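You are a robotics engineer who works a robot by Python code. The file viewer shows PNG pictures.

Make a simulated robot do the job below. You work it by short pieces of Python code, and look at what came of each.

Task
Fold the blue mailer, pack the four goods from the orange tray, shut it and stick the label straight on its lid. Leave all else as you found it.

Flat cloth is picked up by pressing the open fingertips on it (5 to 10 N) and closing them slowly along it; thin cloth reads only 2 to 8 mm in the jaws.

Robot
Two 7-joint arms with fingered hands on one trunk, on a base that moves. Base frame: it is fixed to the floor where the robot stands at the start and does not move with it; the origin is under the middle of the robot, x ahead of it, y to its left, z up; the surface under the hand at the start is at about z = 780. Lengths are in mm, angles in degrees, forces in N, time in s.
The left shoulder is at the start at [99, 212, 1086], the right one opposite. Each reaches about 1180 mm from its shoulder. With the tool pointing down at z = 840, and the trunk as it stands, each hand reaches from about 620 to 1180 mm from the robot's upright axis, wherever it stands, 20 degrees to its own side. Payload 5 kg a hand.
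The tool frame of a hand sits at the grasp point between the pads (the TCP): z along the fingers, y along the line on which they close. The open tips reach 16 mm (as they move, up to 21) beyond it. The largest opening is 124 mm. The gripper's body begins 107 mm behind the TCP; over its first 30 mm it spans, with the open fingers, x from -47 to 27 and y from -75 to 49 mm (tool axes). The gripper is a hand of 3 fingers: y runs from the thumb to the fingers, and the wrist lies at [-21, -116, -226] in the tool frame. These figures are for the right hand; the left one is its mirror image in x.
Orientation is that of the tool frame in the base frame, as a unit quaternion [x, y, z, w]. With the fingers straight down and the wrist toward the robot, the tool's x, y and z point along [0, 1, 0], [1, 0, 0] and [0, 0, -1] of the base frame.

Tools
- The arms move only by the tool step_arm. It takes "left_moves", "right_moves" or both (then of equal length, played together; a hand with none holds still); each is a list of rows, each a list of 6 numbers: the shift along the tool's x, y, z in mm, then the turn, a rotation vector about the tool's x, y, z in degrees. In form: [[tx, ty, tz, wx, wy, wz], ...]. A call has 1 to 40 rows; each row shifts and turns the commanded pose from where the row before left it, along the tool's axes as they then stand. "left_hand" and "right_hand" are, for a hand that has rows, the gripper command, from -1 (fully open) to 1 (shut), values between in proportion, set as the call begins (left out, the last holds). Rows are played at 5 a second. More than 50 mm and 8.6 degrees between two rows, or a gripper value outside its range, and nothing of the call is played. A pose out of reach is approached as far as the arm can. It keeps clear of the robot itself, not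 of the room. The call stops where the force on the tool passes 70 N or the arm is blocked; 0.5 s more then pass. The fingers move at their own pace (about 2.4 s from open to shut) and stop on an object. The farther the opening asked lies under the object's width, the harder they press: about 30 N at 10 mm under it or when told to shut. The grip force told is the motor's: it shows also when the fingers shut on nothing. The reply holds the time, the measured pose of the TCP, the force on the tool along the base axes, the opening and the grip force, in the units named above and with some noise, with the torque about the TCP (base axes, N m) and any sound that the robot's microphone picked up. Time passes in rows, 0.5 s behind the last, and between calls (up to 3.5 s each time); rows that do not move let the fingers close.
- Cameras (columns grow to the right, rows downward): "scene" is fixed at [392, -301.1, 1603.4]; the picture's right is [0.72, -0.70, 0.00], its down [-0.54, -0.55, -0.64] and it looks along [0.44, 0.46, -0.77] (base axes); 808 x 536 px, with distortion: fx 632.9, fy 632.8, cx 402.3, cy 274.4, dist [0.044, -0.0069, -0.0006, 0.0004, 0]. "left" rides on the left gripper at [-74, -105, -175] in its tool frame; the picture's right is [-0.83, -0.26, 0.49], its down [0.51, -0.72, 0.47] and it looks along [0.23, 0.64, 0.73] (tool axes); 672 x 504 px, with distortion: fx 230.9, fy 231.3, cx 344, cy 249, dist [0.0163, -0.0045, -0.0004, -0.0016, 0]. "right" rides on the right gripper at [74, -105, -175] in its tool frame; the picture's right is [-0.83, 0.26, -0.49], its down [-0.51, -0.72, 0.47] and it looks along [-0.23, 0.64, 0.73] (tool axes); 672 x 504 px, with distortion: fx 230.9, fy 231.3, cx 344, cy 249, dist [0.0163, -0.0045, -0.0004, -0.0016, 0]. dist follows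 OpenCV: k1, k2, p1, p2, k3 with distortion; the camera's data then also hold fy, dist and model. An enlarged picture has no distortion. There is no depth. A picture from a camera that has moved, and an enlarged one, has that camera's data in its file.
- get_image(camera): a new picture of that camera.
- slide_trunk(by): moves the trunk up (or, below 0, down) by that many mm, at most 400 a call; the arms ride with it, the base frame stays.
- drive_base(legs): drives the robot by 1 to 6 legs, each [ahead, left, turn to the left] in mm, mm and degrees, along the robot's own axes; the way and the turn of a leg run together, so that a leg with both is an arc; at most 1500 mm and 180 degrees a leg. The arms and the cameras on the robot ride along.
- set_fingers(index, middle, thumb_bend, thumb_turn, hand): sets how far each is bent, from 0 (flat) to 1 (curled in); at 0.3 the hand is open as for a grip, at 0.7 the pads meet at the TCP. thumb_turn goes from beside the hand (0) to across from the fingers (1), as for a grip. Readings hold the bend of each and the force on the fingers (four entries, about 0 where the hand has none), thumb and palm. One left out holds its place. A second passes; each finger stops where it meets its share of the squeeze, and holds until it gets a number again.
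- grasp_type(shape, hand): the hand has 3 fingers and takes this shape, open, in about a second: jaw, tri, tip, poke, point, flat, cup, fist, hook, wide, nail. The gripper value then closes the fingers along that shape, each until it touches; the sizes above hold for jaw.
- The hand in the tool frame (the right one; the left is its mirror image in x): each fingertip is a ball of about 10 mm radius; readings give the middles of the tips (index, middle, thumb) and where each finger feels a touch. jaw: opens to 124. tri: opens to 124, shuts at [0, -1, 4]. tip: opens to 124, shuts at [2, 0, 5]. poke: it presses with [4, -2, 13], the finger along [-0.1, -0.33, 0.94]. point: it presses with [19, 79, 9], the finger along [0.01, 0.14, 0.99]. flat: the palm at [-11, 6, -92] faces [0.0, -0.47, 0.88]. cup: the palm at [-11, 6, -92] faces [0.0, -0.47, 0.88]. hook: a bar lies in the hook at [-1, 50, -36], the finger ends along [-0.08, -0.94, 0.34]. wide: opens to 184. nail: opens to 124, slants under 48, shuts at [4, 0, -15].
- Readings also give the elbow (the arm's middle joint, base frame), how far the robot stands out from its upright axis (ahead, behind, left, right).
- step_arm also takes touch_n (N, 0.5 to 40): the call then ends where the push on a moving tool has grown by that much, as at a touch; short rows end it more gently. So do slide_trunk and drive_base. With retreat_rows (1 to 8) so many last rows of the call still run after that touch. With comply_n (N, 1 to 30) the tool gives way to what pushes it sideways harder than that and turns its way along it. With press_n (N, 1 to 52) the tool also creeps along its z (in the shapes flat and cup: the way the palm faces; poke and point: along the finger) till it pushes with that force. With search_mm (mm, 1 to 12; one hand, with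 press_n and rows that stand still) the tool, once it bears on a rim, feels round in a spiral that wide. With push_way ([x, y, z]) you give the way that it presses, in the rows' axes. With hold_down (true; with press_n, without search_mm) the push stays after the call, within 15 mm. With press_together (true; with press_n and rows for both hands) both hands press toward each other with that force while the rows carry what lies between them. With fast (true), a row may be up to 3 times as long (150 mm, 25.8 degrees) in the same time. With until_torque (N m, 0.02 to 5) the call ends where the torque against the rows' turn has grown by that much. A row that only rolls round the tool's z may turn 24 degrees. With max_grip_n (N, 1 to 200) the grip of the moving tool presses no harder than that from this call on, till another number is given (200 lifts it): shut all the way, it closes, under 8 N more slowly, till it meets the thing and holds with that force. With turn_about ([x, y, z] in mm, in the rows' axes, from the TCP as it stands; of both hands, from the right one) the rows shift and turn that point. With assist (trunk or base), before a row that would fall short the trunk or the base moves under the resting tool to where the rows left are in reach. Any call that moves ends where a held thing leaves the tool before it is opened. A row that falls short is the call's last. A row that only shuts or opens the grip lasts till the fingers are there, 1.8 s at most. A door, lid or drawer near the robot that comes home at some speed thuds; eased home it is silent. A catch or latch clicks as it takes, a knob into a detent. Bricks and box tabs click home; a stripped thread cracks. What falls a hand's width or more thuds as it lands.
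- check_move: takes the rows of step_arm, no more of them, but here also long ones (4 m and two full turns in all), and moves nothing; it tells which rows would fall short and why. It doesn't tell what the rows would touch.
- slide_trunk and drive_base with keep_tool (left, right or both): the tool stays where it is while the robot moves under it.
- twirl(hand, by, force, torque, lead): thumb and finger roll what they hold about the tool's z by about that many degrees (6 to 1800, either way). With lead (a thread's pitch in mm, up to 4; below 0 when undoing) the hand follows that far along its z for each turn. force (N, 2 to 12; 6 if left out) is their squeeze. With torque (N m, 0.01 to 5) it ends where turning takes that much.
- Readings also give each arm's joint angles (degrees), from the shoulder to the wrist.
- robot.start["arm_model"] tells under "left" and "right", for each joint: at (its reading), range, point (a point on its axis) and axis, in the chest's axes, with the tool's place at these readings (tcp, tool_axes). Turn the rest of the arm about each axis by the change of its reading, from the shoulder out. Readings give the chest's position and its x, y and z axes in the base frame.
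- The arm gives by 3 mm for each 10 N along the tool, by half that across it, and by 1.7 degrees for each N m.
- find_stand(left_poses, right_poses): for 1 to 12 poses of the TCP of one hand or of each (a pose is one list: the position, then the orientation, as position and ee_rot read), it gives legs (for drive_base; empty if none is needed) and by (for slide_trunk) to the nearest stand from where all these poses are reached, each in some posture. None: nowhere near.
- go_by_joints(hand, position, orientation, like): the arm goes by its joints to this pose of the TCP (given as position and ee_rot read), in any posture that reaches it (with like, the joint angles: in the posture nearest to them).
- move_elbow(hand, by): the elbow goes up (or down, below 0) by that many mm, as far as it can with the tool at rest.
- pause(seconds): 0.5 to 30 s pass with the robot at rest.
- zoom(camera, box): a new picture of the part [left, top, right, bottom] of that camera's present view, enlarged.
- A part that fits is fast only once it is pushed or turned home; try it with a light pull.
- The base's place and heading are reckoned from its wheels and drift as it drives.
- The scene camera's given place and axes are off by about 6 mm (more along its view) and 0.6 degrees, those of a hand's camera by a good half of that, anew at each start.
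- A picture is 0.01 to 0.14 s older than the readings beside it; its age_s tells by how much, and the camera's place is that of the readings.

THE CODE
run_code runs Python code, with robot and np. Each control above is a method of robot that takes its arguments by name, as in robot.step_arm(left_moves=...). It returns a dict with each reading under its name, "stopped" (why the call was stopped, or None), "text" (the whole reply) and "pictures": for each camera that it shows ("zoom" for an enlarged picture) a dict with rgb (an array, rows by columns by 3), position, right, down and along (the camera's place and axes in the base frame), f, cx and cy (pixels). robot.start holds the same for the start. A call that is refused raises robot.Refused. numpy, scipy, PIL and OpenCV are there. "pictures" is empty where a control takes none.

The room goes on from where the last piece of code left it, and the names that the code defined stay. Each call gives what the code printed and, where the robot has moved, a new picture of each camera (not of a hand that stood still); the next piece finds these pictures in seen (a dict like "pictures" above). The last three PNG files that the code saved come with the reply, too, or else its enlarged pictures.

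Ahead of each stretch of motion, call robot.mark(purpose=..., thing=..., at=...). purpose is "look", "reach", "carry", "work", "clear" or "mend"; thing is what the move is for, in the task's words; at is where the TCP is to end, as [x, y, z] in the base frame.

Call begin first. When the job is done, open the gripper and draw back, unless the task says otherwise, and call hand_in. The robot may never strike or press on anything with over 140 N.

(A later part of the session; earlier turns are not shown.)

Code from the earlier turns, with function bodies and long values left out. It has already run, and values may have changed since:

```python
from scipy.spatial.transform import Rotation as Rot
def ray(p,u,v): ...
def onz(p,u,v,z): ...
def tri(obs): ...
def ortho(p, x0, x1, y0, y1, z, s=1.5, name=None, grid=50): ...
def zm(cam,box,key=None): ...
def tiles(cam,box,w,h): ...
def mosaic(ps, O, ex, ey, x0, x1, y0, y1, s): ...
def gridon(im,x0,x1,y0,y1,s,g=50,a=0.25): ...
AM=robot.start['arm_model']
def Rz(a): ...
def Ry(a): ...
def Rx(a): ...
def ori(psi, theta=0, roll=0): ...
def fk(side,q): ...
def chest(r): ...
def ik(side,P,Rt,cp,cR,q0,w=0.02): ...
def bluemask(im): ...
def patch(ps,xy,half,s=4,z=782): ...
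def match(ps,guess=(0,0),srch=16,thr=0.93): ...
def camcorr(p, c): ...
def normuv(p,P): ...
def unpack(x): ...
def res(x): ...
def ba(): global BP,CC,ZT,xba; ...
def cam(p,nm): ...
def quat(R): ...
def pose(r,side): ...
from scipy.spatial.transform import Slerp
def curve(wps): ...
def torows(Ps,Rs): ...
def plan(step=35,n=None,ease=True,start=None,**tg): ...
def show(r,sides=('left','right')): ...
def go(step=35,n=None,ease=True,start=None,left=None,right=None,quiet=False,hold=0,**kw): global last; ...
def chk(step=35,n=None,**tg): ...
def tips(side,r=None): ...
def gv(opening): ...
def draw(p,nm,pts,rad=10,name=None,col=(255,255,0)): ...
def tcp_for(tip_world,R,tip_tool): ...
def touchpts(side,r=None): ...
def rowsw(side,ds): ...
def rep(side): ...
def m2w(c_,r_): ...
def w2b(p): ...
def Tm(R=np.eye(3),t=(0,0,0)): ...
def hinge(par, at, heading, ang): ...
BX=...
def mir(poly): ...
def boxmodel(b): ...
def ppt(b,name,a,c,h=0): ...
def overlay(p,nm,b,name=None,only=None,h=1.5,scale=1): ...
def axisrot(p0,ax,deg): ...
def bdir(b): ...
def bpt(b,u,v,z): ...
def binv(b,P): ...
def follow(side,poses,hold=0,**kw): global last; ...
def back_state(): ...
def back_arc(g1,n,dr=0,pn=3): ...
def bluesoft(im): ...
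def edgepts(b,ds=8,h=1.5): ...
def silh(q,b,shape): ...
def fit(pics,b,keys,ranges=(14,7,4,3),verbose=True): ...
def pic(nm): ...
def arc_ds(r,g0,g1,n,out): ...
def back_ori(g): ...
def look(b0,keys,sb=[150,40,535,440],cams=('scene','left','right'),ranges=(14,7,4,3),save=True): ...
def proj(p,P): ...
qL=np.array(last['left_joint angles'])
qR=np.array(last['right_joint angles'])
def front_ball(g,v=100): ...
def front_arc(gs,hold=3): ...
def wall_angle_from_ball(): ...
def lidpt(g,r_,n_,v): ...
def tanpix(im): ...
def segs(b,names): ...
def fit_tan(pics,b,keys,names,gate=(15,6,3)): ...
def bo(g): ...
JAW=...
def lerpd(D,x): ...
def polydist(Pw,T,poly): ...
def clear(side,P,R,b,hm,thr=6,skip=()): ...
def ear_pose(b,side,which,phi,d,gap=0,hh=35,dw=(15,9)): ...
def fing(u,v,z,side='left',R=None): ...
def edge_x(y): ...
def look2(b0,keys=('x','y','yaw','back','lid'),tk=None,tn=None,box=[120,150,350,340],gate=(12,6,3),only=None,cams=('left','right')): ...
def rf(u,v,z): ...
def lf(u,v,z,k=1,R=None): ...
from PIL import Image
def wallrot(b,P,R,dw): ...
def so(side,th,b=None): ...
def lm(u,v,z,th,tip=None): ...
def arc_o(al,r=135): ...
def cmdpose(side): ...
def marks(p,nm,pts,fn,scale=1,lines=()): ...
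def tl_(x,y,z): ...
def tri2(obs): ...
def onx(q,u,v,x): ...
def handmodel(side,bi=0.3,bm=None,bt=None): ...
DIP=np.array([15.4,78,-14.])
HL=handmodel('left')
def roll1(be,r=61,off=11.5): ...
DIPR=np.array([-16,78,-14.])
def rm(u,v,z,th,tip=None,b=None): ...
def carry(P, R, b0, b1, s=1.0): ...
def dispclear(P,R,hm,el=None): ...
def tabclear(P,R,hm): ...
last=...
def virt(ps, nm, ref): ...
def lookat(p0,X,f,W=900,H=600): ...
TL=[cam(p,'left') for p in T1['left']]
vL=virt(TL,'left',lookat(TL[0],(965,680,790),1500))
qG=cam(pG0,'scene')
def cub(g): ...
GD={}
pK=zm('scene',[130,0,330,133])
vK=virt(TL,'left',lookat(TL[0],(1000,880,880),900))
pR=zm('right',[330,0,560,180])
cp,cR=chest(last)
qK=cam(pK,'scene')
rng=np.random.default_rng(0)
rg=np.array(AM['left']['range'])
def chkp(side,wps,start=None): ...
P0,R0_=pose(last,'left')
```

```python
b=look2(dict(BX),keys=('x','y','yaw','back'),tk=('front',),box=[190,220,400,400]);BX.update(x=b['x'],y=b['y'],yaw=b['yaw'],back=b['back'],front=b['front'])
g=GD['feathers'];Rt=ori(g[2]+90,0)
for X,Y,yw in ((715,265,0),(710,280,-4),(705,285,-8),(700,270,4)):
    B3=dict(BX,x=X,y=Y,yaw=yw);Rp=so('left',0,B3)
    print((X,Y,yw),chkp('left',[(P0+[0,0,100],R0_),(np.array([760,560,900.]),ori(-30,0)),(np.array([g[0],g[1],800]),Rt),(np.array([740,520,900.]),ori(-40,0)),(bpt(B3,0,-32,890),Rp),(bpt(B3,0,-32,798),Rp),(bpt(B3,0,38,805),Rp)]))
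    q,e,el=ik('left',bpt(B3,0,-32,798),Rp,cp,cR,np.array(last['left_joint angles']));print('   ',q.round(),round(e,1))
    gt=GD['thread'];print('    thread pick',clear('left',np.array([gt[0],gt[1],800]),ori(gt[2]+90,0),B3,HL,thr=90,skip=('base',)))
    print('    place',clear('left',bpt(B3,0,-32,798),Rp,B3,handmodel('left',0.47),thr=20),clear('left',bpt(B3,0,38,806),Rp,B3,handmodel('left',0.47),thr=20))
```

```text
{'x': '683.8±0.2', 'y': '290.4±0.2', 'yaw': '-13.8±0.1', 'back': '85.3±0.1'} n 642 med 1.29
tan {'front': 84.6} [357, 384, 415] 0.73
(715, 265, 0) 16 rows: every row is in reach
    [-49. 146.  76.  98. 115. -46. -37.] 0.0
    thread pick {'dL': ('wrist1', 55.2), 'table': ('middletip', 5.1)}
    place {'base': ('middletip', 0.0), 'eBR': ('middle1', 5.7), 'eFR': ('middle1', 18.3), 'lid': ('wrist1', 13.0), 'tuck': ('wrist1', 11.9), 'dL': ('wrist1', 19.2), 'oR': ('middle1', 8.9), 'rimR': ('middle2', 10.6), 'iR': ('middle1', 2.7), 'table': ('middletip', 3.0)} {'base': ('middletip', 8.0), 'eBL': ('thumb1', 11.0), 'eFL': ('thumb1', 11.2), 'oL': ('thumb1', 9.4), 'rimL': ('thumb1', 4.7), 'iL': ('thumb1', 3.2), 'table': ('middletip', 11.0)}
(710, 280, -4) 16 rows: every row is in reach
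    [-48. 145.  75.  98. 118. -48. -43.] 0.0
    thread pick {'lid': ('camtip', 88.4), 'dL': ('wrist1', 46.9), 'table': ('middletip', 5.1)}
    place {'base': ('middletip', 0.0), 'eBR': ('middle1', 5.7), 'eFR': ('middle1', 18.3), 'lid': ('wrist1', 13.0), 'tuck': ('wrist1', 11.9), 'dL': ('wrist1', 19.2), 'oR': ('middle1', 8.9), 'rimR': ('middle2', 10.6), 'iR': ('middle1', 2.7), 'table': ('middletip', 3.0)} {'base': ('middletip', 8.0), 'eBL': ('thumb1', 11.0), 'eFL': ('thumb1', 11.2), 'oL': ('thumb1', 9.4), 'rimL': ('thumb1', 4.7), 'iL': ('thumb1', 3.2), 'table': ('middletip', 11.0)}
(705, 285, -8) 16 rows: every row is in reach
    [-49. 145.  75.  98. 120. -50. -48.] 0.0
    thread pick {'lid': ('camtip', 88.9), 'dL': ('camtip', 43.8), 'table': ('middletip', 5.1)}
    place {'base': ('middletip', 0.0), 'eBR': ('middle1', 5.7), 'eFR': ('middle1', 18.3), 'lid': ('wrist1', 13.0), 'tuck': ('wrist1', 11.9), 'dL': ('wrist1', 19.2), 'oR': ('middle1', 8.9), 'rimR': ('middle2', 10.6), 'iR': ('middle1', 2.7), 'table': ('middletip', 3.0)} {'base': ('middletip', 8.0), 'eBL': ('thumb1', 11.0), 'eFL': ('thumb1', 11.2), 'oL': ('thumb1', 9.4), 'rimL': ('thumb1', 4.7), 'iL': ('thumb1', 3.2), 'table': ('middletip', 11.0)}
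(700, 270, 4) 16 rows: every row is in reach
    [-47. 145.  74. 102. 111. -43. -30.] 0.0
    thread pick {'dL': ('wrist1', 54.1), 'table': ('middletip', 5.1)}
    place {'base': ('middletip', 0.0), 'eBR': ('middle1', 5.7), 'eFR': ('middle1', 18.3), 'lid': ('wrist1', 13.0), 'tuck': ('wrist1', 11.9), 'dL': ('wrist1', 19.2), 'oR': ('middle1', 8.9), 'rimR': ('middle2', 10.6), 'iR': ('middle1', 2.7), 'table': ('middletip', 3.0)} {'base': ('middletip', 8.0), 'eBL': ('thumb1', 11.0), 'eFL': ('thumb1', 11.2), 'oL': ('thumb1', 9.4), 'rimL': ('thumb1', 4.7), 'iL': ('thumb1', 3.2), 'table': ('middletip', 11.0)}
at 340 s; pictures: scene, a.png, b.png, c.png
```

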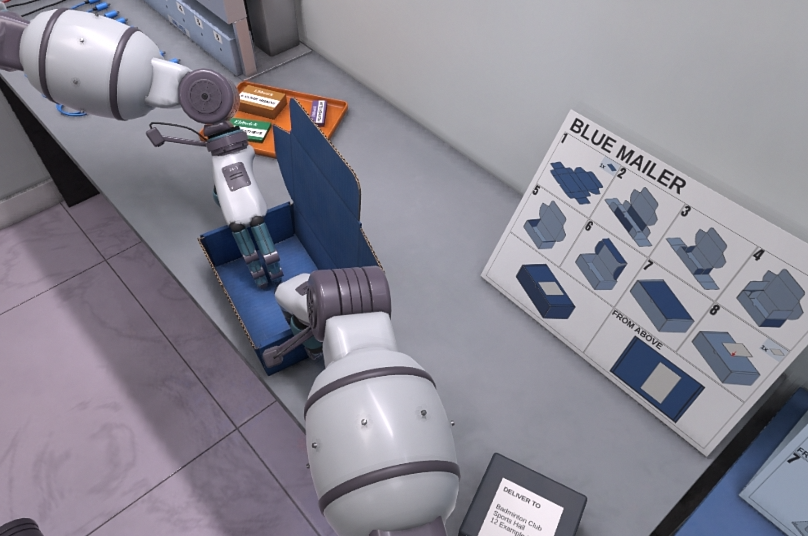

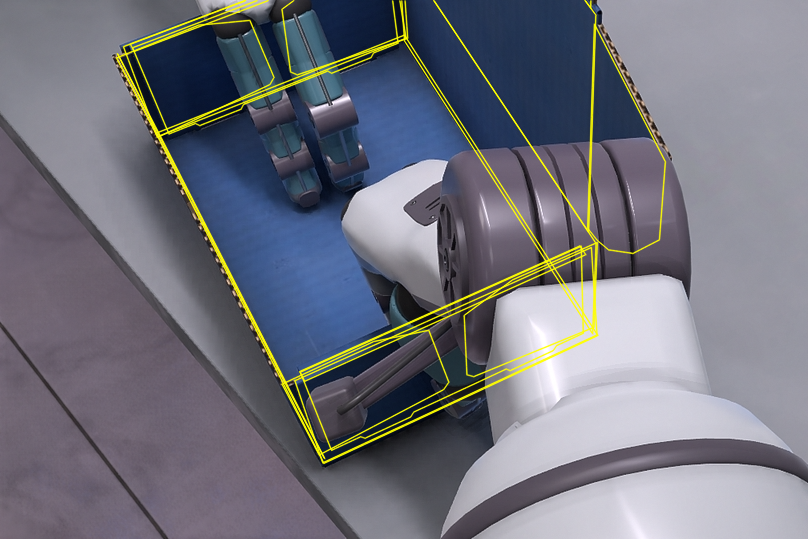

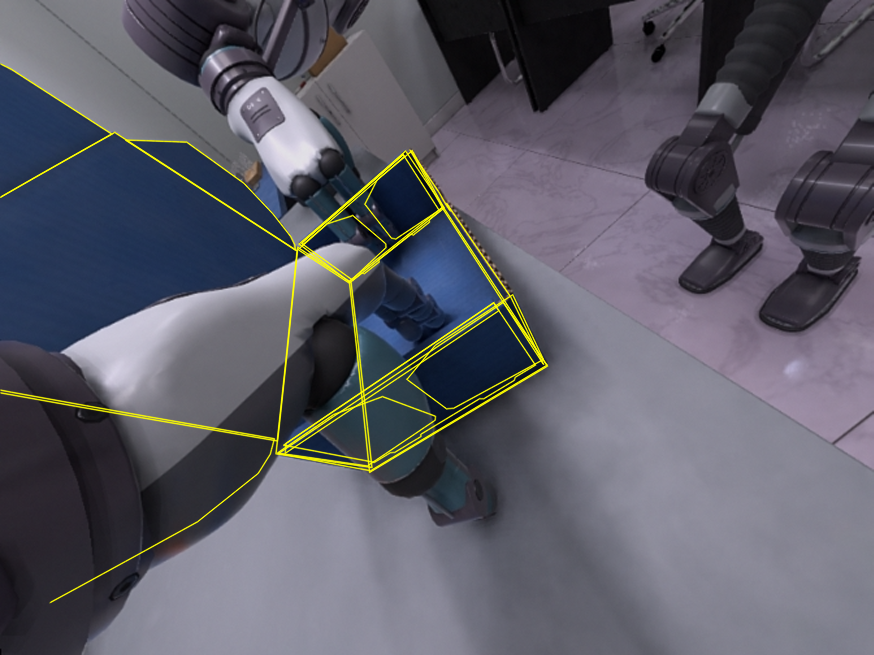

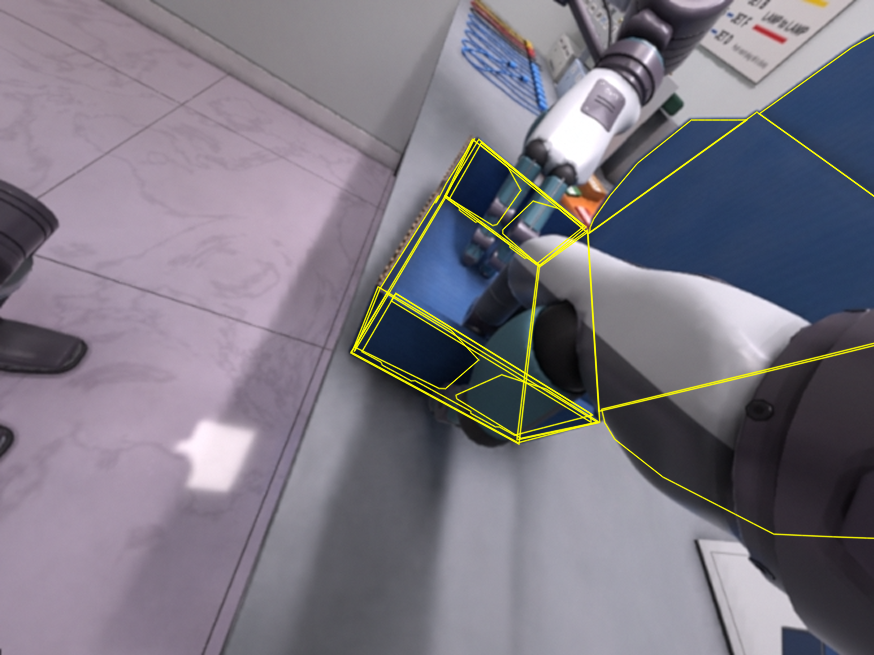

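```python
def seq(start,wps,n,ease=True):
    f,L=curve([start]+list(wps));t=np.linspace(0,1,n+1)
    if ease and n>3: t=0.55*t+0.45*(3*t*t-2*t**3)
    return torows(*f(t))
def okrows(rows): return all(np.linalg.norm(r[:3])<49.9 and np.linalg.norm(r[3:])<8.59 for r in rows)
def pathclear(side,start,wps,b,hm,thr=12,n=24,skip=()):
    f,L=curve([start]+list(wps));Ps,Rs=f(np.linspace(0,1,n+1))
    for i,(P,R) in enumerate(zip(Ps,Rs)):
        o=clear(side,P,R,b,hm,thr=thr,skip=skip)
        if o: print('  ',i,binv(b,P).round(),o)
B3=dict(BX,x=700,y=293,yaw=0)
st={'left':cmdpose('left'),'right':cmdpose('right')}
P0,R0_=pose(last,'left');g=GD['feathers'];Rt=ori(g[2]+90,0)
wl=[(P0+[-3,0,55],R0_),(P0+[-3,25,96],R0_),(np.array([745,560,900.]),ori(-45,0)),(np.array([g[0]-12,g[1]-5,872]),ori(g[2]+82,0)),(np.array([g[0],g[1],838]),Rt)]
pathclear('left',st['left'],wl,BX,HL);print('B3');pathclear('left',wl[1],wl[2:],B3,HL)
n=30;rl=seq(st['left'],wl,n)
Pr,Rr=pose(last,'right');Pr0=np.r_[Pr[:2],Pr[2]-0.3];Rr0=st['right'][1]
rr=seq(st['right'],[(Pr0,Rr0)],3)+[[0]*6]*5+seq((Pr0,Rr0),[carry(Pr0,Rr0,BX,B3)],10);rr+=[[0]*6]*(n-len(rr))
print(okrows(rl),okrows(rr),st['right'][0].round(1),Pr,max(np.linalg.norm(r[3:]) for r in rl))
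print(robot.check_move(left_moves=rl,right_moves=rr)['text'])
```

```text
0 [ -8. 108. 781.] {'base': ('indextip', -6.5), 'rimL': ('palm0', 10.5), 'iL': ('palm0', 10.9), 'table': ('middletip', -13.9)}
B3
   7 [ 25. 225. 899.] {'dL': ('middle0', 2.6)}
   8 [ 30. 237. 900.] {'dL': ('middle1', -9.2)}
   9 [ 36. 250. 900.] {'dL': ('middle1', 6.5)}
True True [651.1 174.9 786.8] [651.1 173.9 804.6] 6.634128406705048
every row is in reach
left fingertips at the last pose, as now bent (base frame): [[949.0, 720.0, 834.0], [935.0, 741.0, 834.0], [830.0, 648.0, 836.0]]
right fingertips at the last pose, as now bent (base frame): [[690.0, 182.0, 800.0], [711.0, 183.0, 802.0], [696.0, 159.0, 802.0]]
at 342 s; pictures: scene
```

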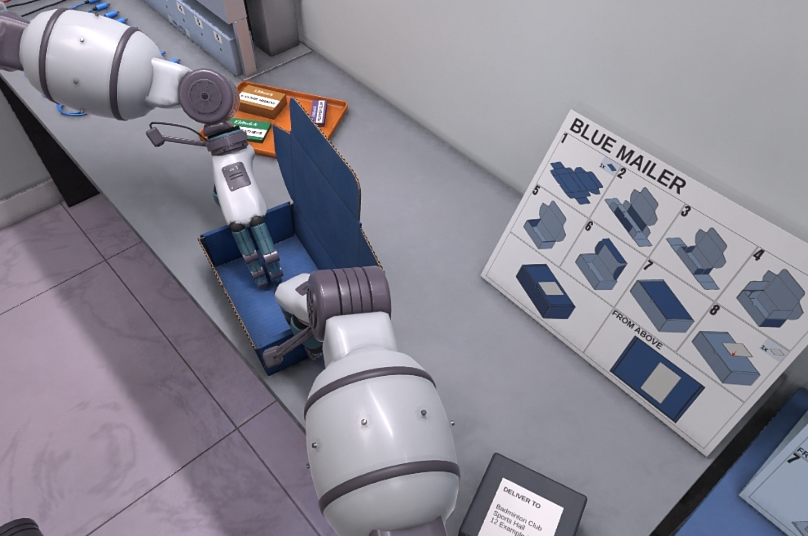

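```python
wl=[(P0+[-3,0,55],R0_),(P0+[-6,25,96],R0_),(np.array([715,590,900.]),ori(-60,0)),(np.array([g[0]-20,g[1]-5,872]),ori(g[2]+76,0)),(np.array([g[0],g[1],838]),Rt)]
H4=handmodel('left',0.43)
pathclear('left',st['left'],wl,BX,H4,thr=10);print('B3');pathclear('left',wl[1],wl[2:],B3,H4,thr=25)
n=26;rl=seq(st['left'],wl,n);rr=rr[:n];assert okrows(rl)
t=robot.check_move(left_moves=rl,right_moves=rr)['text'];assert 'every row is in reach' in t
robot.mark(purpose='reach',thing='48 cut feathers (left hand; the right slides the mailer back from the edge)',at=wl[-1][0].round().tolist())
last=robot.step_arm(left_moves=rl,right_moves=rr,left_hand=gv(80));show(last)
b=look2(dict(B3),keys=('x','y','yaw','back'),tk=('front',),box=[190,90,420,400],cams=('right',));print(b)
def drawgoods(p,nm,fn,keys=None,scale=1): marks(p,nm,list(tips('left')),fn,scale,lines=[cub(GD[k])[[0,1,2,3,0]] for k in (keys or GD)])
drawgoods(zm('left',[200,150,520,450]),'left','c.png',scale=1.3)
```

```text
0 [ -8. 108. 781.] {'base': ('indextip', -6.3), 'table': ('middletip', -13.9)}
B3
   1 [ -4. 154. 893.] {'rimL': ('indextip', 23.0), 'iL': ('indextip', 23.9)}
   2 [ -3. 180. 895.] {'oL': ('middletip', 24.1), 'rimL': ('middletip', 22.8)}
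t 348.0 stopped: None
left [884.4 687.6 838.8] y [0.82, 0.57, -0.0] z [-0.0, -0.0, -1.0] F [0.3, 0.0, -0.2] open 81.6 ff [0.0, 0.0, 0.1, 0.0, 0.0, 0.0] q [-26.0, 131.0, 47.0, 91.0, 68.0, -59.0, 85.0]
    tips [[930.7, 710.1, 834.1], [915.8, 727.8, 833.1], [842.3, 657.9, 835.2]] bend [0.44, 0.44, 0.43, 0.99]
right [698.2 172.6 805.4] y [0.01, 1.0, 0.0] z [0.0, 0.0, -1.0] F [1.0, -0.3, 4.8] open 8.8 ff [19.8, 6.0, 0.1, 0.0, 25.3, 0.0] q [107.0, 48.0, -70.0, 104.0, 101.0, -68.0, -40.0]
    tips [[691.6, 184.2, 800.8], [713.1, 184.5, 803.0], [697.9, 160.8, 803.9]] bend [0.7, 0.7, 0.67, 1.0]
  > left joints allow a turn about the tool's z of: [150.0, -90.0]
  > right joints allow a turn about the tool's z of: [180.0, -150.0]
{'x': '704.3±0.1', 'y': '294.9±0.2', 'yaw': '-2.6±0.1', 'back': '84.7±0.1'} n 595 med 0.75
tan {'front': 85.5} [189, 401] 0.92
{'x': 704.3477104885482, 'y': 294.9322945488028, 'yaw': -2.56061462521643, 'front': 85.5154948601774, 'back': 84.66729304838078, 'lid': 0, 'tuck': 0, 'dL': 2, 'dR': 0, 'eFL': 90, 'eFR': 90, 'eBL': 90, 'eBR': 90, 'oL': 90, 'oR': 90, 'r1L': 90, 'r2L': 90, 'r1R': 90, 'r2R': 90}
at 348 s; pictures: scene, right, left, a.png, b.png, c.png
```

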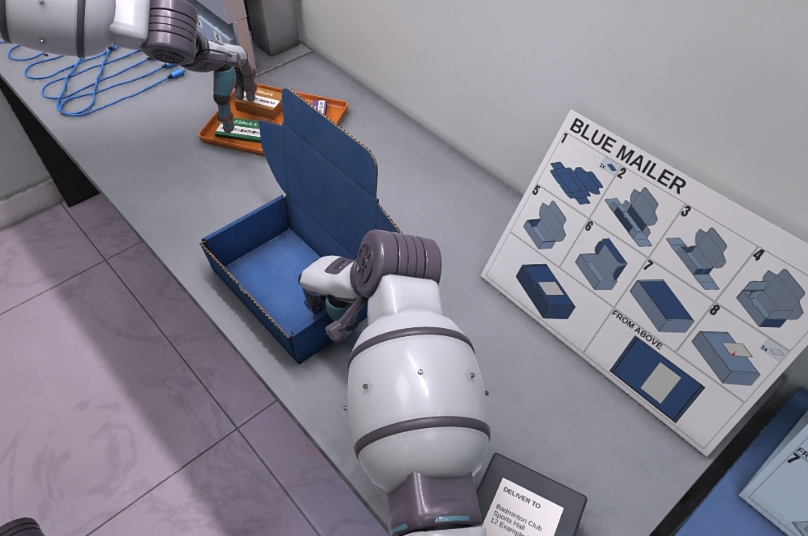

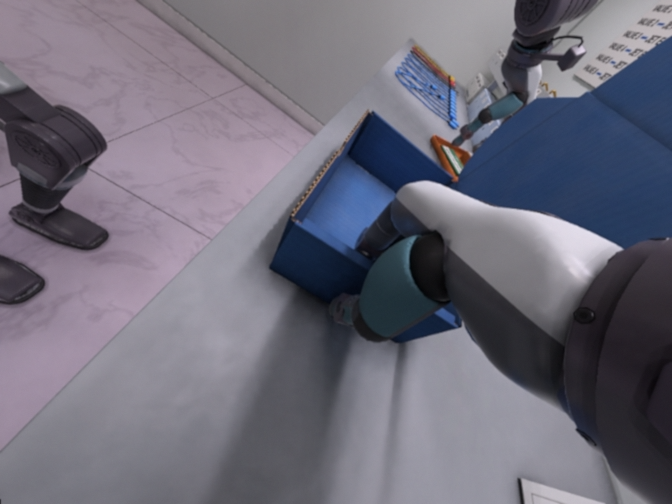

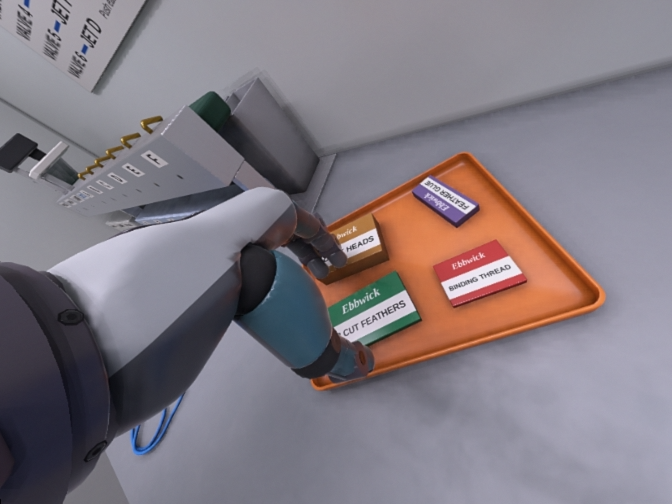

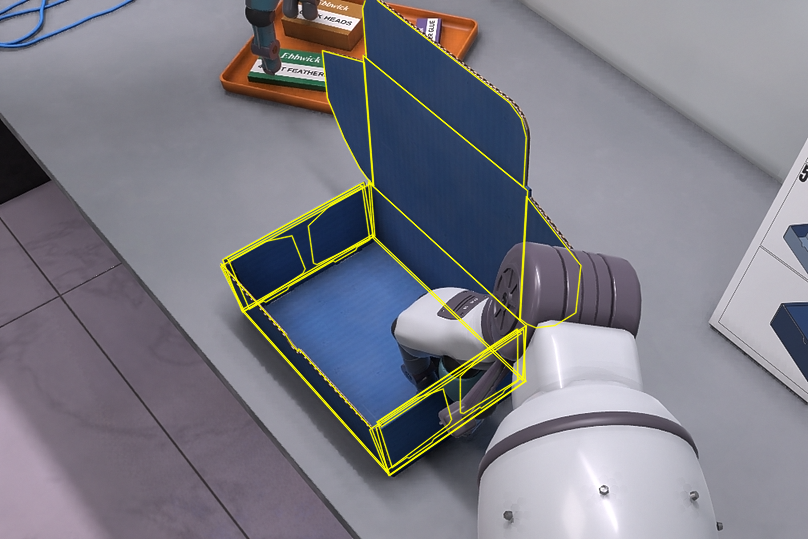

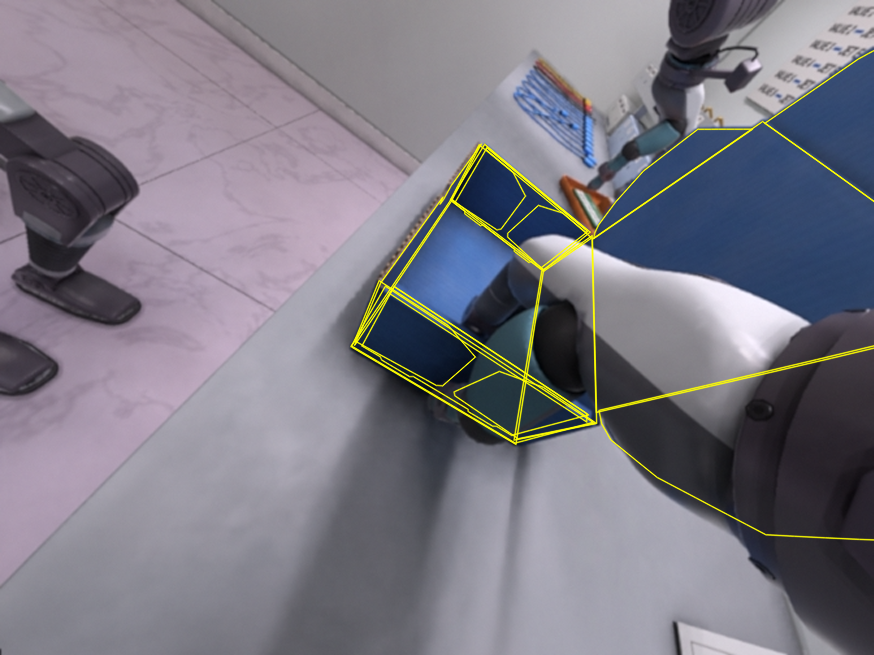

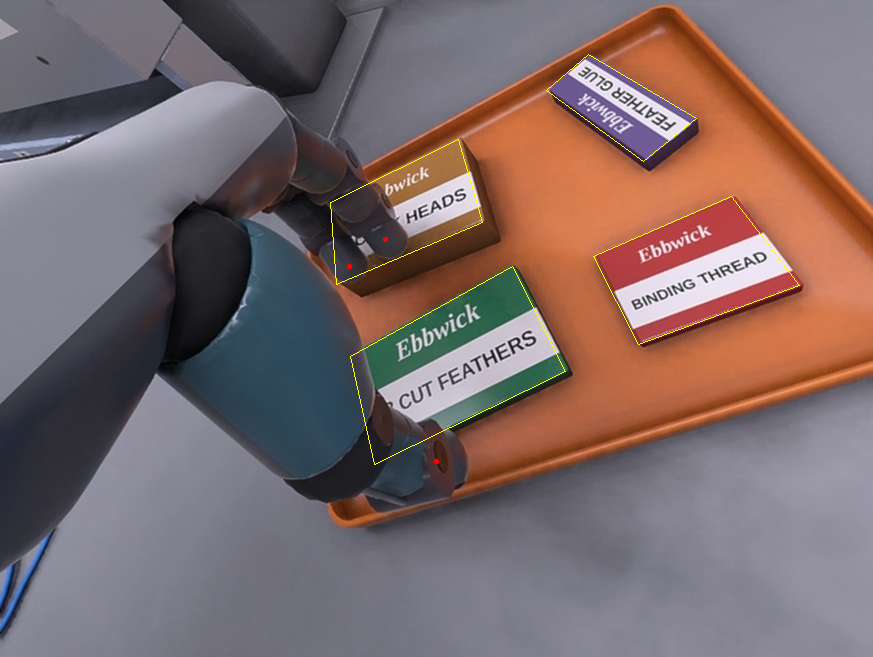

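```python
BX.update(x=b['x'],y=b['y'],yaw=b['yaw'],back=b['back'],front=b['front']);U,V=bdir(BX)
TG=[cam(p,'left') for p in tiles('left',[280,130,620,410],170,140)]
ex=np.array([np.cos(np.radians(28.3)),np.sin(np.radians(28.3)),0]);ey=np.cross([0,0,1],ex);O=np.array([947,661,797.])
ims=[]
for ps_ in (TG,[qG],[vL]):
    im=mosaic(ps_,O,ex,ey,-115,115,-140,140,2.2);ims.append(gridon(im,-115,115,-140,140,2.2,g=20,a=0.2))
Image.fromarray(np.concatenate(ims[:2],1)).save('a.png');Image.fromarray(ims[2]).save('b.png')
for k in GD: print(k,((cub(GD[k])[:4]-O)@np.c_[ex,ey]).round(1).tolist())
```

```text
cork [[73.4, 95.5], [69.3, 6.0], [10.8, 8.7], [14.8, 98.1]]
feathers [[-20.8, 104.6], [-9.8, 5.2], [-66.2, -1.1], [-77.2, 98.4]]
thread [[-20.7, -31.6], [-19.8, -92.9], [-64.4, -93.5], [-65.2, -32.2]]
glue [[11.9, -70.9], [83.3, -48.0], [92.5, -76.6], [21.1, -99.5]]
at 348 s; pictures: a.png, b.png
```

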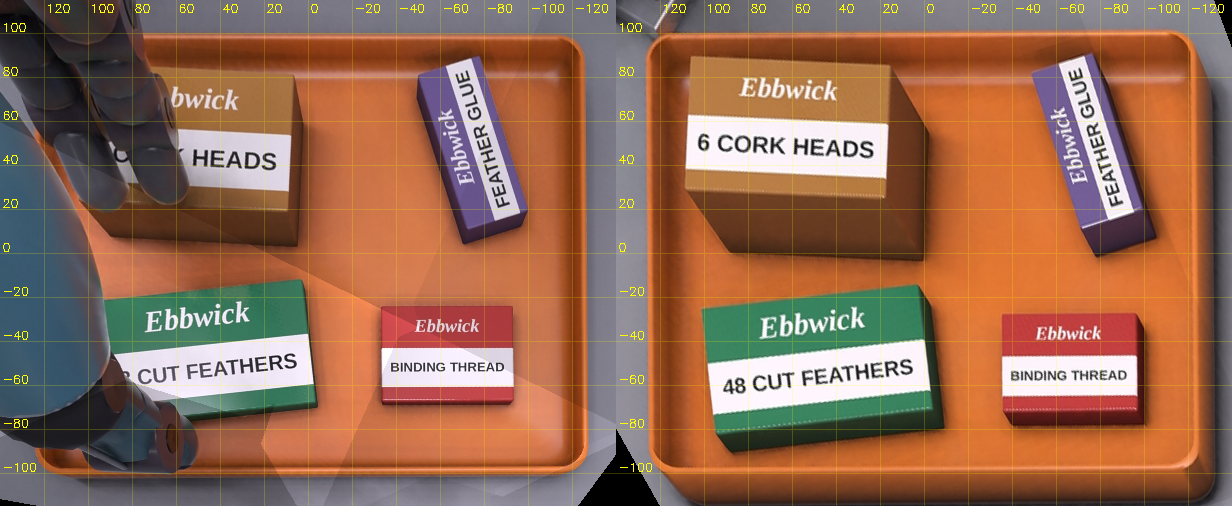

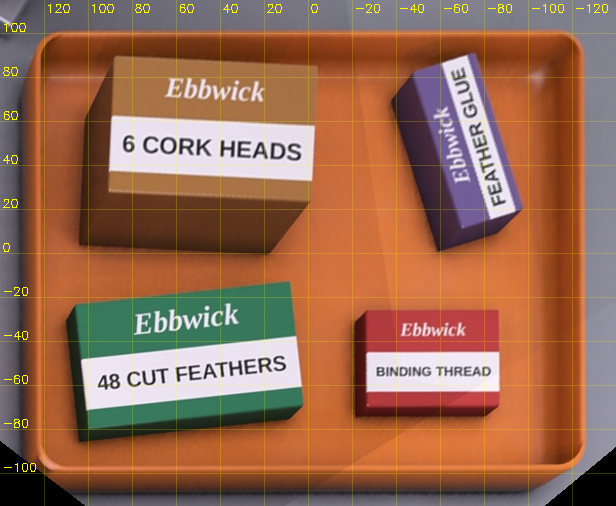

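```python
def flap_pose(b,side,phi,d,s=58,gap=0,back=None,lid=None,hm=None):
    key='dL' if side=='left' else 'dR'
    bb=dict(b,**{key:phi});bb['back']=b['back'] if back is None else back;bb['lid']=b['lid'] if lid is None else lid
    T,poly=boxmodel(bb)[key];sg=np.sign(poly[3][1]);R=so(side,0,b)
    pts=[JAW[side][0],JAW[side][1],DIP if side=='left' else DIPR];k=int(np.argmax([(R@p)@T[:3,2] for p in pts]))
    off=np.array([0,0,19.]) if k==2 else 0
    return tcp_for((T@np.array([d,sg*s,-11.8-gap,1]))[:3]+off,R,pts[k]),R,bb
PwR,Rh,_=flap_pose(BX,'right',0,52,gap=20)
Pr,Rr=pose(last,'right')
wr=[(Pr+[0,0,10],Rr),(Pr+[0,-8,75],Rh),(bpt(BX,20,-270,905),Rh),(bpt(BX,binv(BX,PwR)[0],-292,915),Rh),(PwR,Rh)]
f,L=curve([(Pr,Rr)]+wr);n=14;t=np.linspace(0,1,n+1);Ps,Rs=f(0.55*t+0.45*(3*t*t-2*t**3))
for i,(P,R) in enumerate(zip(Ps,Rs)): print(i,binv(BX,P).round(),clear('right',P,R,BX,handmodel('right',max(0.3,0.69-0.034*(i+2))),thr=10))
rr=[[0]*6]*2+seq((Pr,Rr),wr,n)
g=GD['cork'];Rt=ori(g[2]+90,0);Pc=np.array([g[0],g[1],807.])-Rt[:,0]*2
wl=[(Pc+[-8,-4,30],Rt),(Pc+[0,0,20],Rt),(Pc,Rt)]
rl=seq(pose(last,'left'),wl,10);rl+=[[0]*6]*(len(rr)-len(rl))
print(okrows(rl),okrows(rr),robot.check_move(left_moves=rl,right_moves=rr)['text'])
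```

```text
0 [  -1. -122.  805.] {'base': ('middletip', 7.4), 'eBR': ('middletip', 9.3), 'eFR': ('indextip', 8.4), 'oR': ('thumbtip', 9.9), 'iR': ('indextip', 5.4)}
1 [  -1. -123.  824.] {}
2 [  -1. -125.  851.] {}
3 [  -0. -129.  876.] {}
4 [   0. -140.  886.] {}
5 [   4. -172.  893.] {}
6 [   9. -215.  898.] {}
7 [  15. -254.  902.] {}
8 [  24. -274.  906.] {}
9 [  58. -283.  910.] {}
10 [ 101. -289.  913.] {}
11 [ 128. -292.  915.] {}
12 [ 131. -285.  915.] {}
13 [ 131. -259.  915.] {}
14 [ 130. -234.  915.] {}
True True every row is in reach
left fingertips at the last pose, as now bent (base frame): [[1010.0, 739.0, 802.0], [999.0, 759.0, 802.0], [915.0, 702.0, 802.0]]
right fingertips at the last pose, as now bent (base frame): [[815.0, 67.0, 910.0], [837.0, 67.0, 911.0], [820.0, 43.0, 912.0]]
at 348 s; pictures: scene
```

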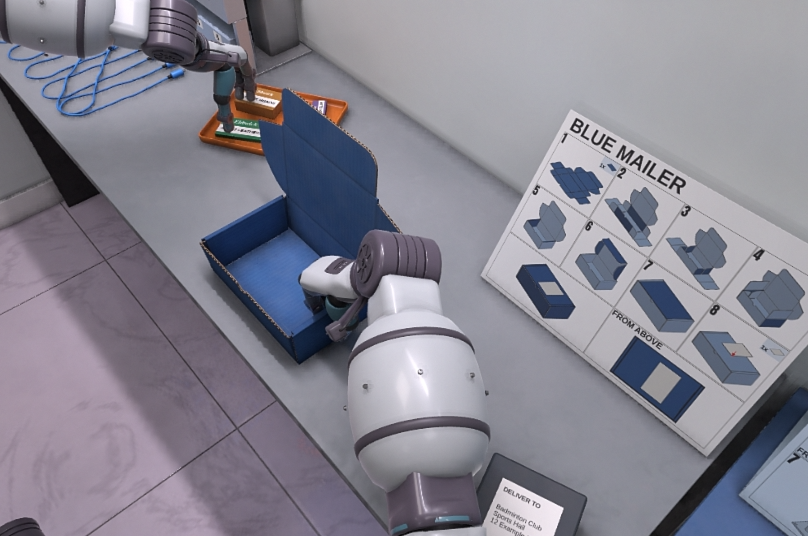

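```python
robot.mark(purpose='reach',thing='6 cork heads (left hand; the right lets go of the mailer)',at=Pc.round().tolist())
last=robot.step_arm(left_moves=rl,right_moves=rr,left_hand=gv(68),right_hand=-1);show(last)
if last['stopped'] is None and np.linalg.norm(last['left_contact_force'])<3:
    last=robot.step_arm(left_moves=[[0]*6]*4,left_hand=1,max_grip_n=12);rep('left')
drawgoods(zm('left',[200,150,520,450]),'left','c.png',scale=1.3)
```

```text
t 352.8 stopped: None
left [961.5 725.3 807.1] y [0.9, 0.43, 0.0] z [0.0, 0.0, -1.0] F [-0.5, -0.1, 0.2] open 68.3 ff [0.0, 0.4, 0.0, 0.0, 0.0, 0.0] q [-34.0, 135.0, 48.0, 74.0, 76.0, -47.0, 66.0]
    tips [[1003.6, 737.2, 801.8], [994.5, 757.8, 802.0], [920.9, 705.7, 802.6]] bend [0.48, 0.48, 0.47, 1.0]
right [824.7  55.6 915.3] y [0.04, 1.0, -0.0] z [-0.0, -0.0, -1.0] F [-0.1, 0.1, 0.1] open 116.3 ff [0.1, 0.1, 0.0, 0.0, 0.0, 0.1] q [116.0, 45.0, -66.0, 80.0, 110.0, -84.0, -54.0]
    tips [[818.8, 126.9, 911.1], [843.3, 125.9, 910.1], [821.3, -16.2, 913.3]] bend [0.3, 0.3, 0.34, 0.97]
  > left joints allow a turn about the tool's z of: [90.0, -60.0]
  > right joints allow a turn about the tool's z of: [220.0, -120.0]
t 354.4 stopped: None
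left [961.5 725.4 806.9] y [0.9, 0.43, 0.0] z [0.0, 0.0, -1.0] F [-0.4, 0.5, 0.5] open 52.7 ff [7.7, 4.5, 0.0, 0.0, 12.0, 0.0] q [-34.0, 135.0, 48.0, 74.0, 76.0, -47.0, 66.0]
    tips [[996.1, 733.4, 801.6], [987.4, 754.5, 801.6], [926.9, 708.3, 803.4]] bend [0.53, 0.53, 0.53, 1.0]
  > left joints allow a turn about the tool's z of: [90.0, -60.0]
touch tool [[-8.2, 27.9, 5.4], [15.0, 28.2, 5.0], [-1.1, -31.0, 3.8]] world [[990.2, 730.1, 801.5], [980.5, 751.1, 802.0], [934.0, 711.0, 803.0]] mean [-0.12, -0.01, -0.14] tips [[-7.7, 34.7, 5.4], [15.1, 35.9, 5.4], [-0.5, -38.6, 3.4]]
at 354 s; pictures: scene, right, left, c.png
```

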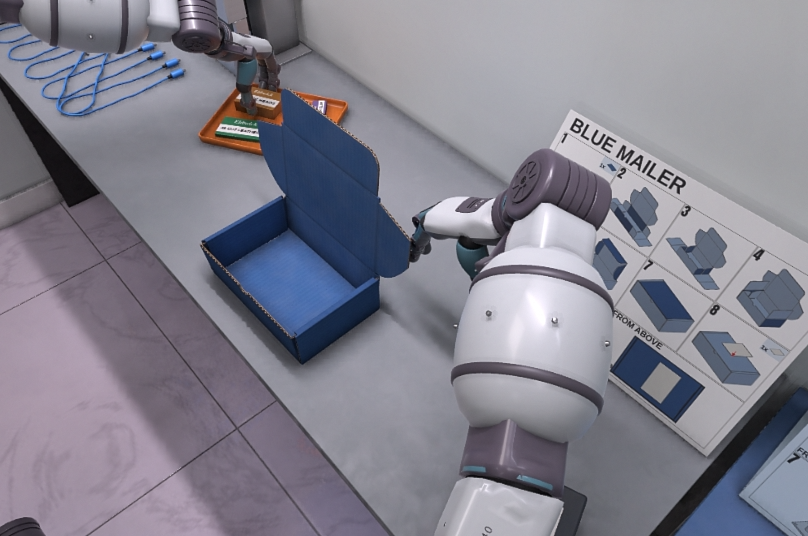

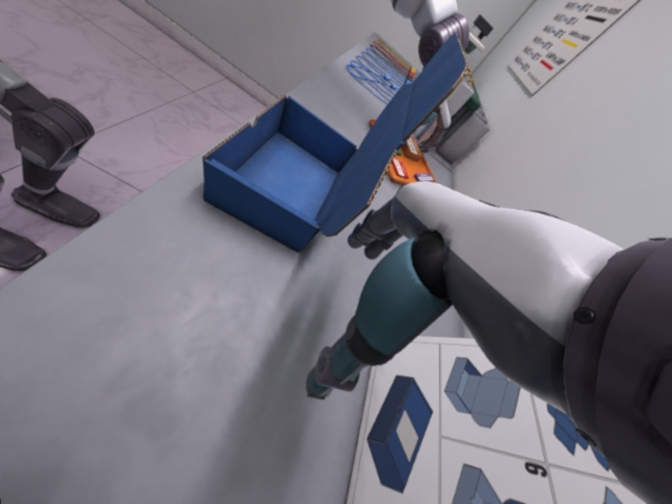

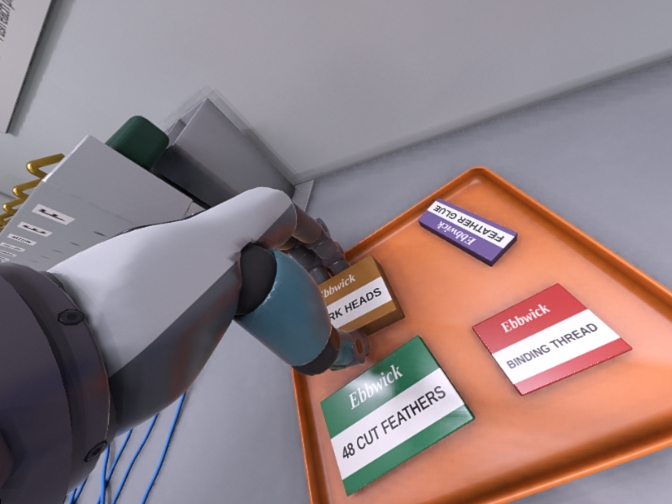

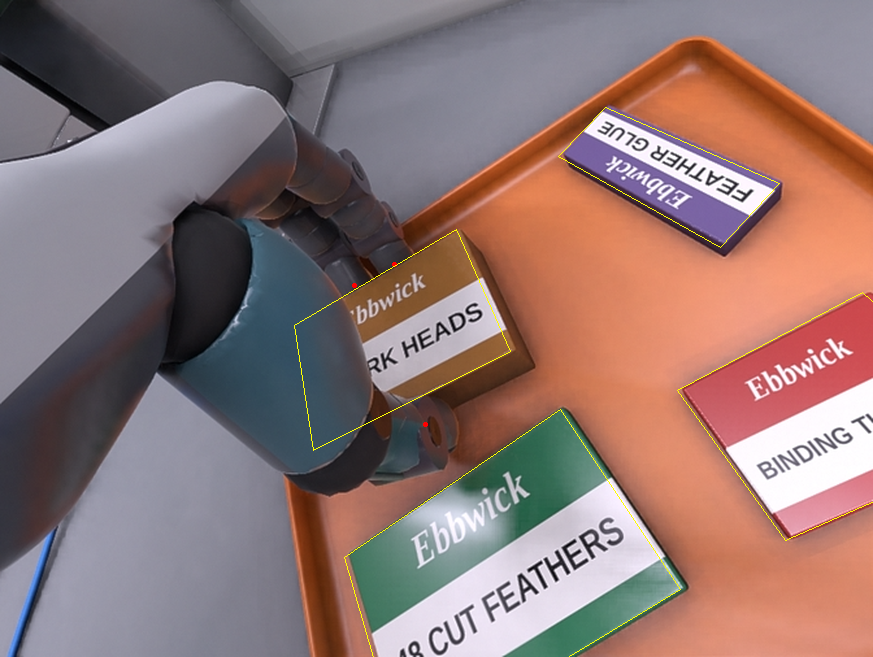

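```python
b=fit([(zm('scene',[180,80,420,380]),'scene'),(zm('scene',[190,190,400,370]),'scene'),(pic('right'),'right')],dict(BX),['x','y','yaw','back']);BX.update(x=b['x'],y=b['y'],yaw=b['yaw'],back=b['back']);U,V=bdir(BX)
def withitem(hm,k,P,R):
    C=cub(GD[k]);pts=[C[i]+(C[j]-C[i])*t for i,j in ((0,1),(1,2),(2,3),(3,0),(4,5),(5,6),(6,7),(7,4)) for t in np.linspace(0,1,5)]
    pts=(np.array(pts)-P)@R;return hm[0]+['item']*len(pts),np.r_[hm[1],pts],np.r_[hm[2],np.zeros(len(pts))]
P,R=pose(last,'left');hm=withitem(handmodel('left',0.53),'cork',P,R);Rp=so('left',0)
ctr=R.T@(np.r_[GD['cork'][:2],GD['cork'][6]]-P);print(ctr)
STK=(4,15)
Pp=bpt(BX,*STK,783)-Rp@ctr
wl=[(P+[0,0,35],R),(np.array([890,690,885.]),ori(8,0)),(np.array([715,590,900.]),ori(-55,0)),(bpt(BX,-8,150,900),Rp),(Pp+[-2,6,88],Rp),(Pp+[0,0,55],Rp),(Pp+[0,0,8],Rp)]
pathclear('left',(P,R),wl,BX,hm,thr=14,n=40)
n=26;rl=seq((P,R),wl,n);print(okrows(rl),Pp,robot.check_move(left_moves=rl)['text'])
```

```text
{'x': '705.1±0.1', 'y': '290.2±0.2', 'yaw': '-1.2±0.1', 'back': '84.9±0.1'} n 718 med 0.94
[ 2.2 -1.4 21.8]
   0 [247. 441. 807.] {'table': ('item', 5.1)}
   40 [  2.  14. 813.] {'base': ('item', 7.9), 'table': ('item', 10.9)}
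True [707.2 303.8 804.8] every row is in reach
left fingertips at the last pose, as now bent (base frame): [[698.0, 268.0, 807.0], [721.0, 267.0, 807.0], [706.0, 342.0, 808.0]]
at 359 s; pictures: scene, 730_zoom.png, 731_zoom.png
```

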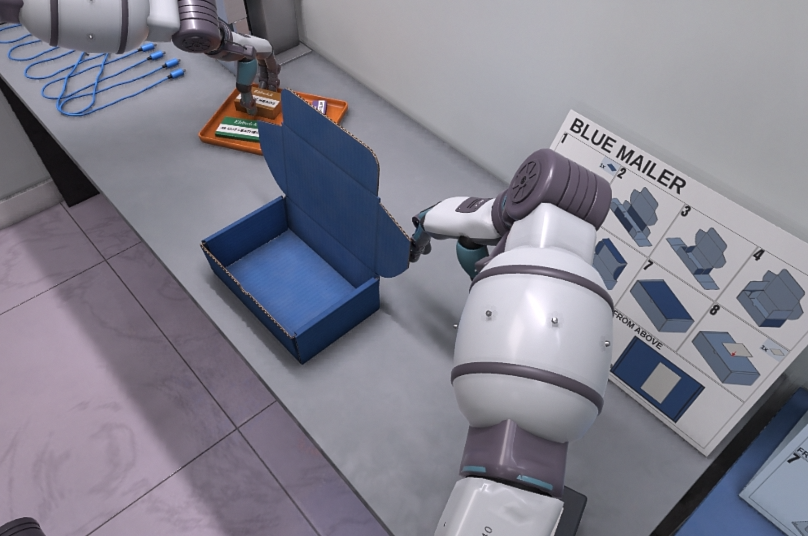

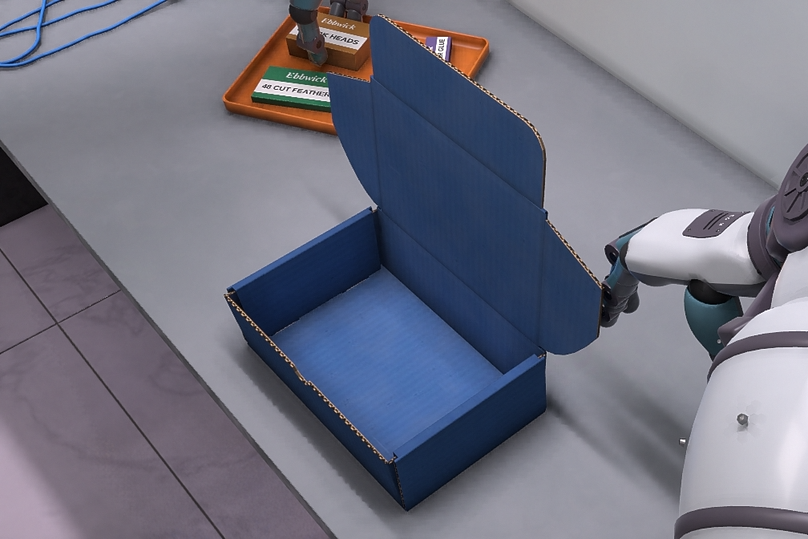

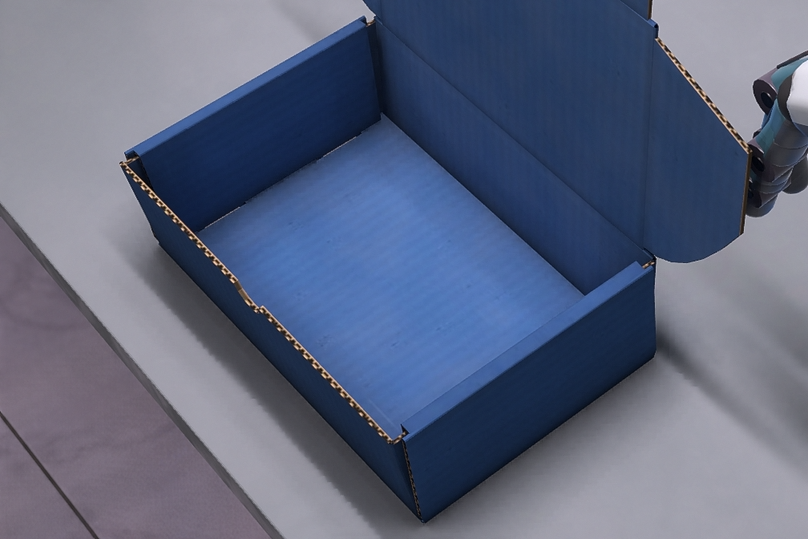

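```python
robot.mark(purpose='carry',thing='6 cork heads into the mailer',at=Pp.round().tolist())
last=robot.step_arm(left_moves=rl);show(last,('left',))
if last['stopped'] is None:
    d=Pp-pose(last,'left')[0]
    last=robot.step_arm(left_moves=rowsw('left',[d*[0.5,0.5,0]+[0,0,-3.5]]*2+[[0,0,-2]]*3),touch_n=2.5);rep('left')
```

```text
t 364.3 stopped: None
left [706.4 303.1 811. ] y [-0.02, -1.0, -0.0] z [0.0, 0.0, -1.0] F [1.0, -0.3, -0.9] open 52.3 ff [7.6, 4.2, 0.0, 0.0, 11.7, 0.1] q [-38.0, 141.0, 64.0, 102.0, 126.0, -43.0, -48.0]
    tips [[697.6, 268.8, 806.3], [721.9, 266.5, 805.7], [707.8, 341.5, 806.4]] bend [0.54, 0.53, 0.53, 1.0]
  > left joints allow a turn about the tool's z of: [40.0, -30.0]
t 365.6 stopped: stopped in row 4 (left hand): the force on the tool changed by as much as was asked; the commanded pose now lies on the row's line, as far along as the tool got
left [707.7 303.9 806.3] y [-0.02, -1.0, -0.0] z [0.0, 0.0, -1.0] F [-0.3, 0.2, 0.8] open 52.3 ff [7.6, 4.3, 0.0, 0.0, 12.1, 0.0] q [-39.0, 141.0, 64.0, 102.0, 126.0, -43.0, -48.0]
    tips [[698.9, 269.6, 801.6], [723.2, 267.3, 801.0], [709.1, 342.3, 801.7]] bend [0.54, 0.53, 0.53, 1.0]
  > left joints allow a turn about the tool's z of: [40.0, -30.0]
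  > stopped in row 4 (left hand): the force on the tool changed by as much as was asked; the commanded pose now lies on the row's line, as far along as the tool got
touch tool [[-9.2, 28.2, 5.4], [16.1, 27.4, 5.4], [0.2, -31.1, 4.5]] world [[697.9, 275.9, 800.8], [723.3, 276.2, 800.9], [708.5, 335.0, 801.9]] mean None tips [[-8.1, 34.5, 4.6], [16.2, 36.3, 5.3], [0.6, -38.4, 4.7]]
at 366 s; pictures: scene, left
```

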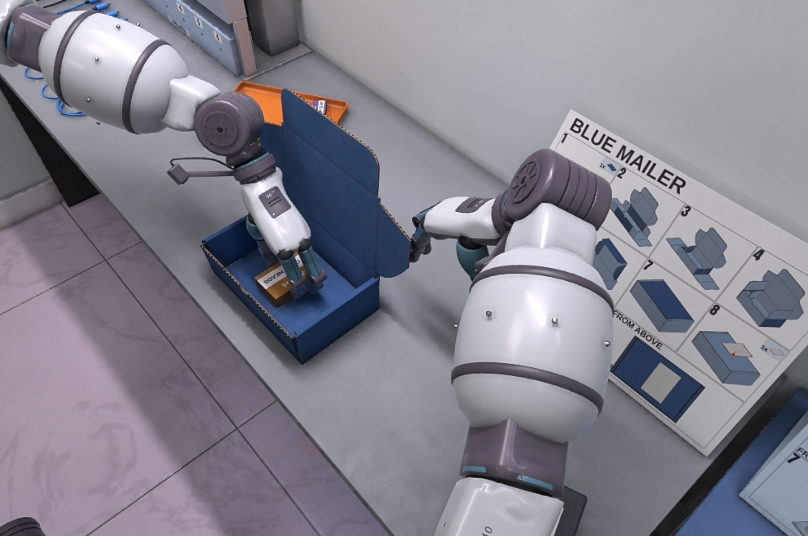

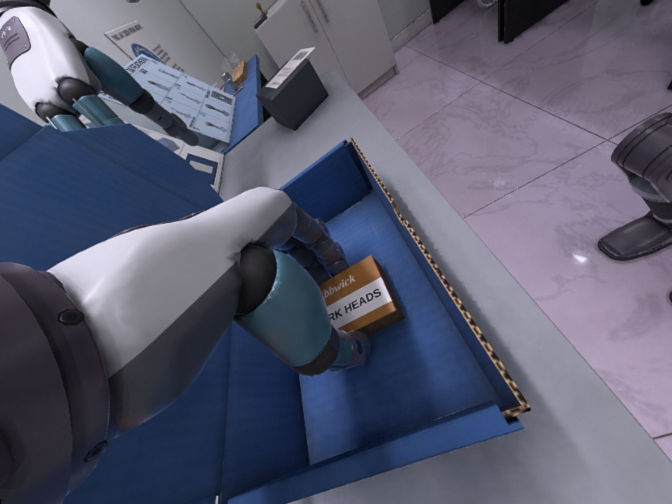

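```python
P,R=pose(last,'left');g=GD['feathers'];Rt=ori(g[2]+90,0);Pc=np.array([g[0],g[1],799.5])-Rt[:,0]*1+Rt[:,1]*3
wl=[(P+[0,0,35],R),(P+[-2,8,72],R),(bpt(BX,-8,150,890),R),(np.array([715,580,885.]),ori(-50,0)),(Pc+[-25,-14,55],ori(g[2]+74,0)),(Pc+[0,0,28],Rt),(Pc+[0,0,9],Rt)]
pathclear('left',(P,R),wl,BX,handmodel('left',0.47),thr=10,n=40)
rl=[[0]*6]*2+seq((P,R),wl,25);assert okrows(rl) and 'every row' in robot.check_move(left_moves=rl)['text']
robot.mark(purpose='reach',thing='48 cut feathers',at=Pc.round().tolist())
last=robot.step_arm(left_moves=rl,left_hand=gv(68));show(last,('left',))
drawgoods(zm('left',[260,190,460,430]),'left','c.png',scale=1.3,keys=['feathers','thread'])
```

```text
0 [  2.  14. 806.] {'base': ('middletip', 8.3)}
t 374.3 stopped: None
left [888.1 685.9 805.9] y [0.82, 0.57, -0.0] z [0.0, -0.01, -1.0] F [-0.2, 0.1, -0.1] open 67.8 ff [0.0, 0.0, 0.1, 0.1, 0.0, 0.0] q [-28.0, 132.0, 45.0, 90.0, 67.0, -56.0, 87.0]
    tips [[929.7, 704.0, 801.2], [914.6, 723.7, 800.5], [851.2, 660.6, 802.7]] bend [0.48, 0.48, 0.48, 1.0]
  > left joints allow a turn about the tool's z of: [150.0, -90.0]
at 374 s; pictures: scene, left, c.png
```

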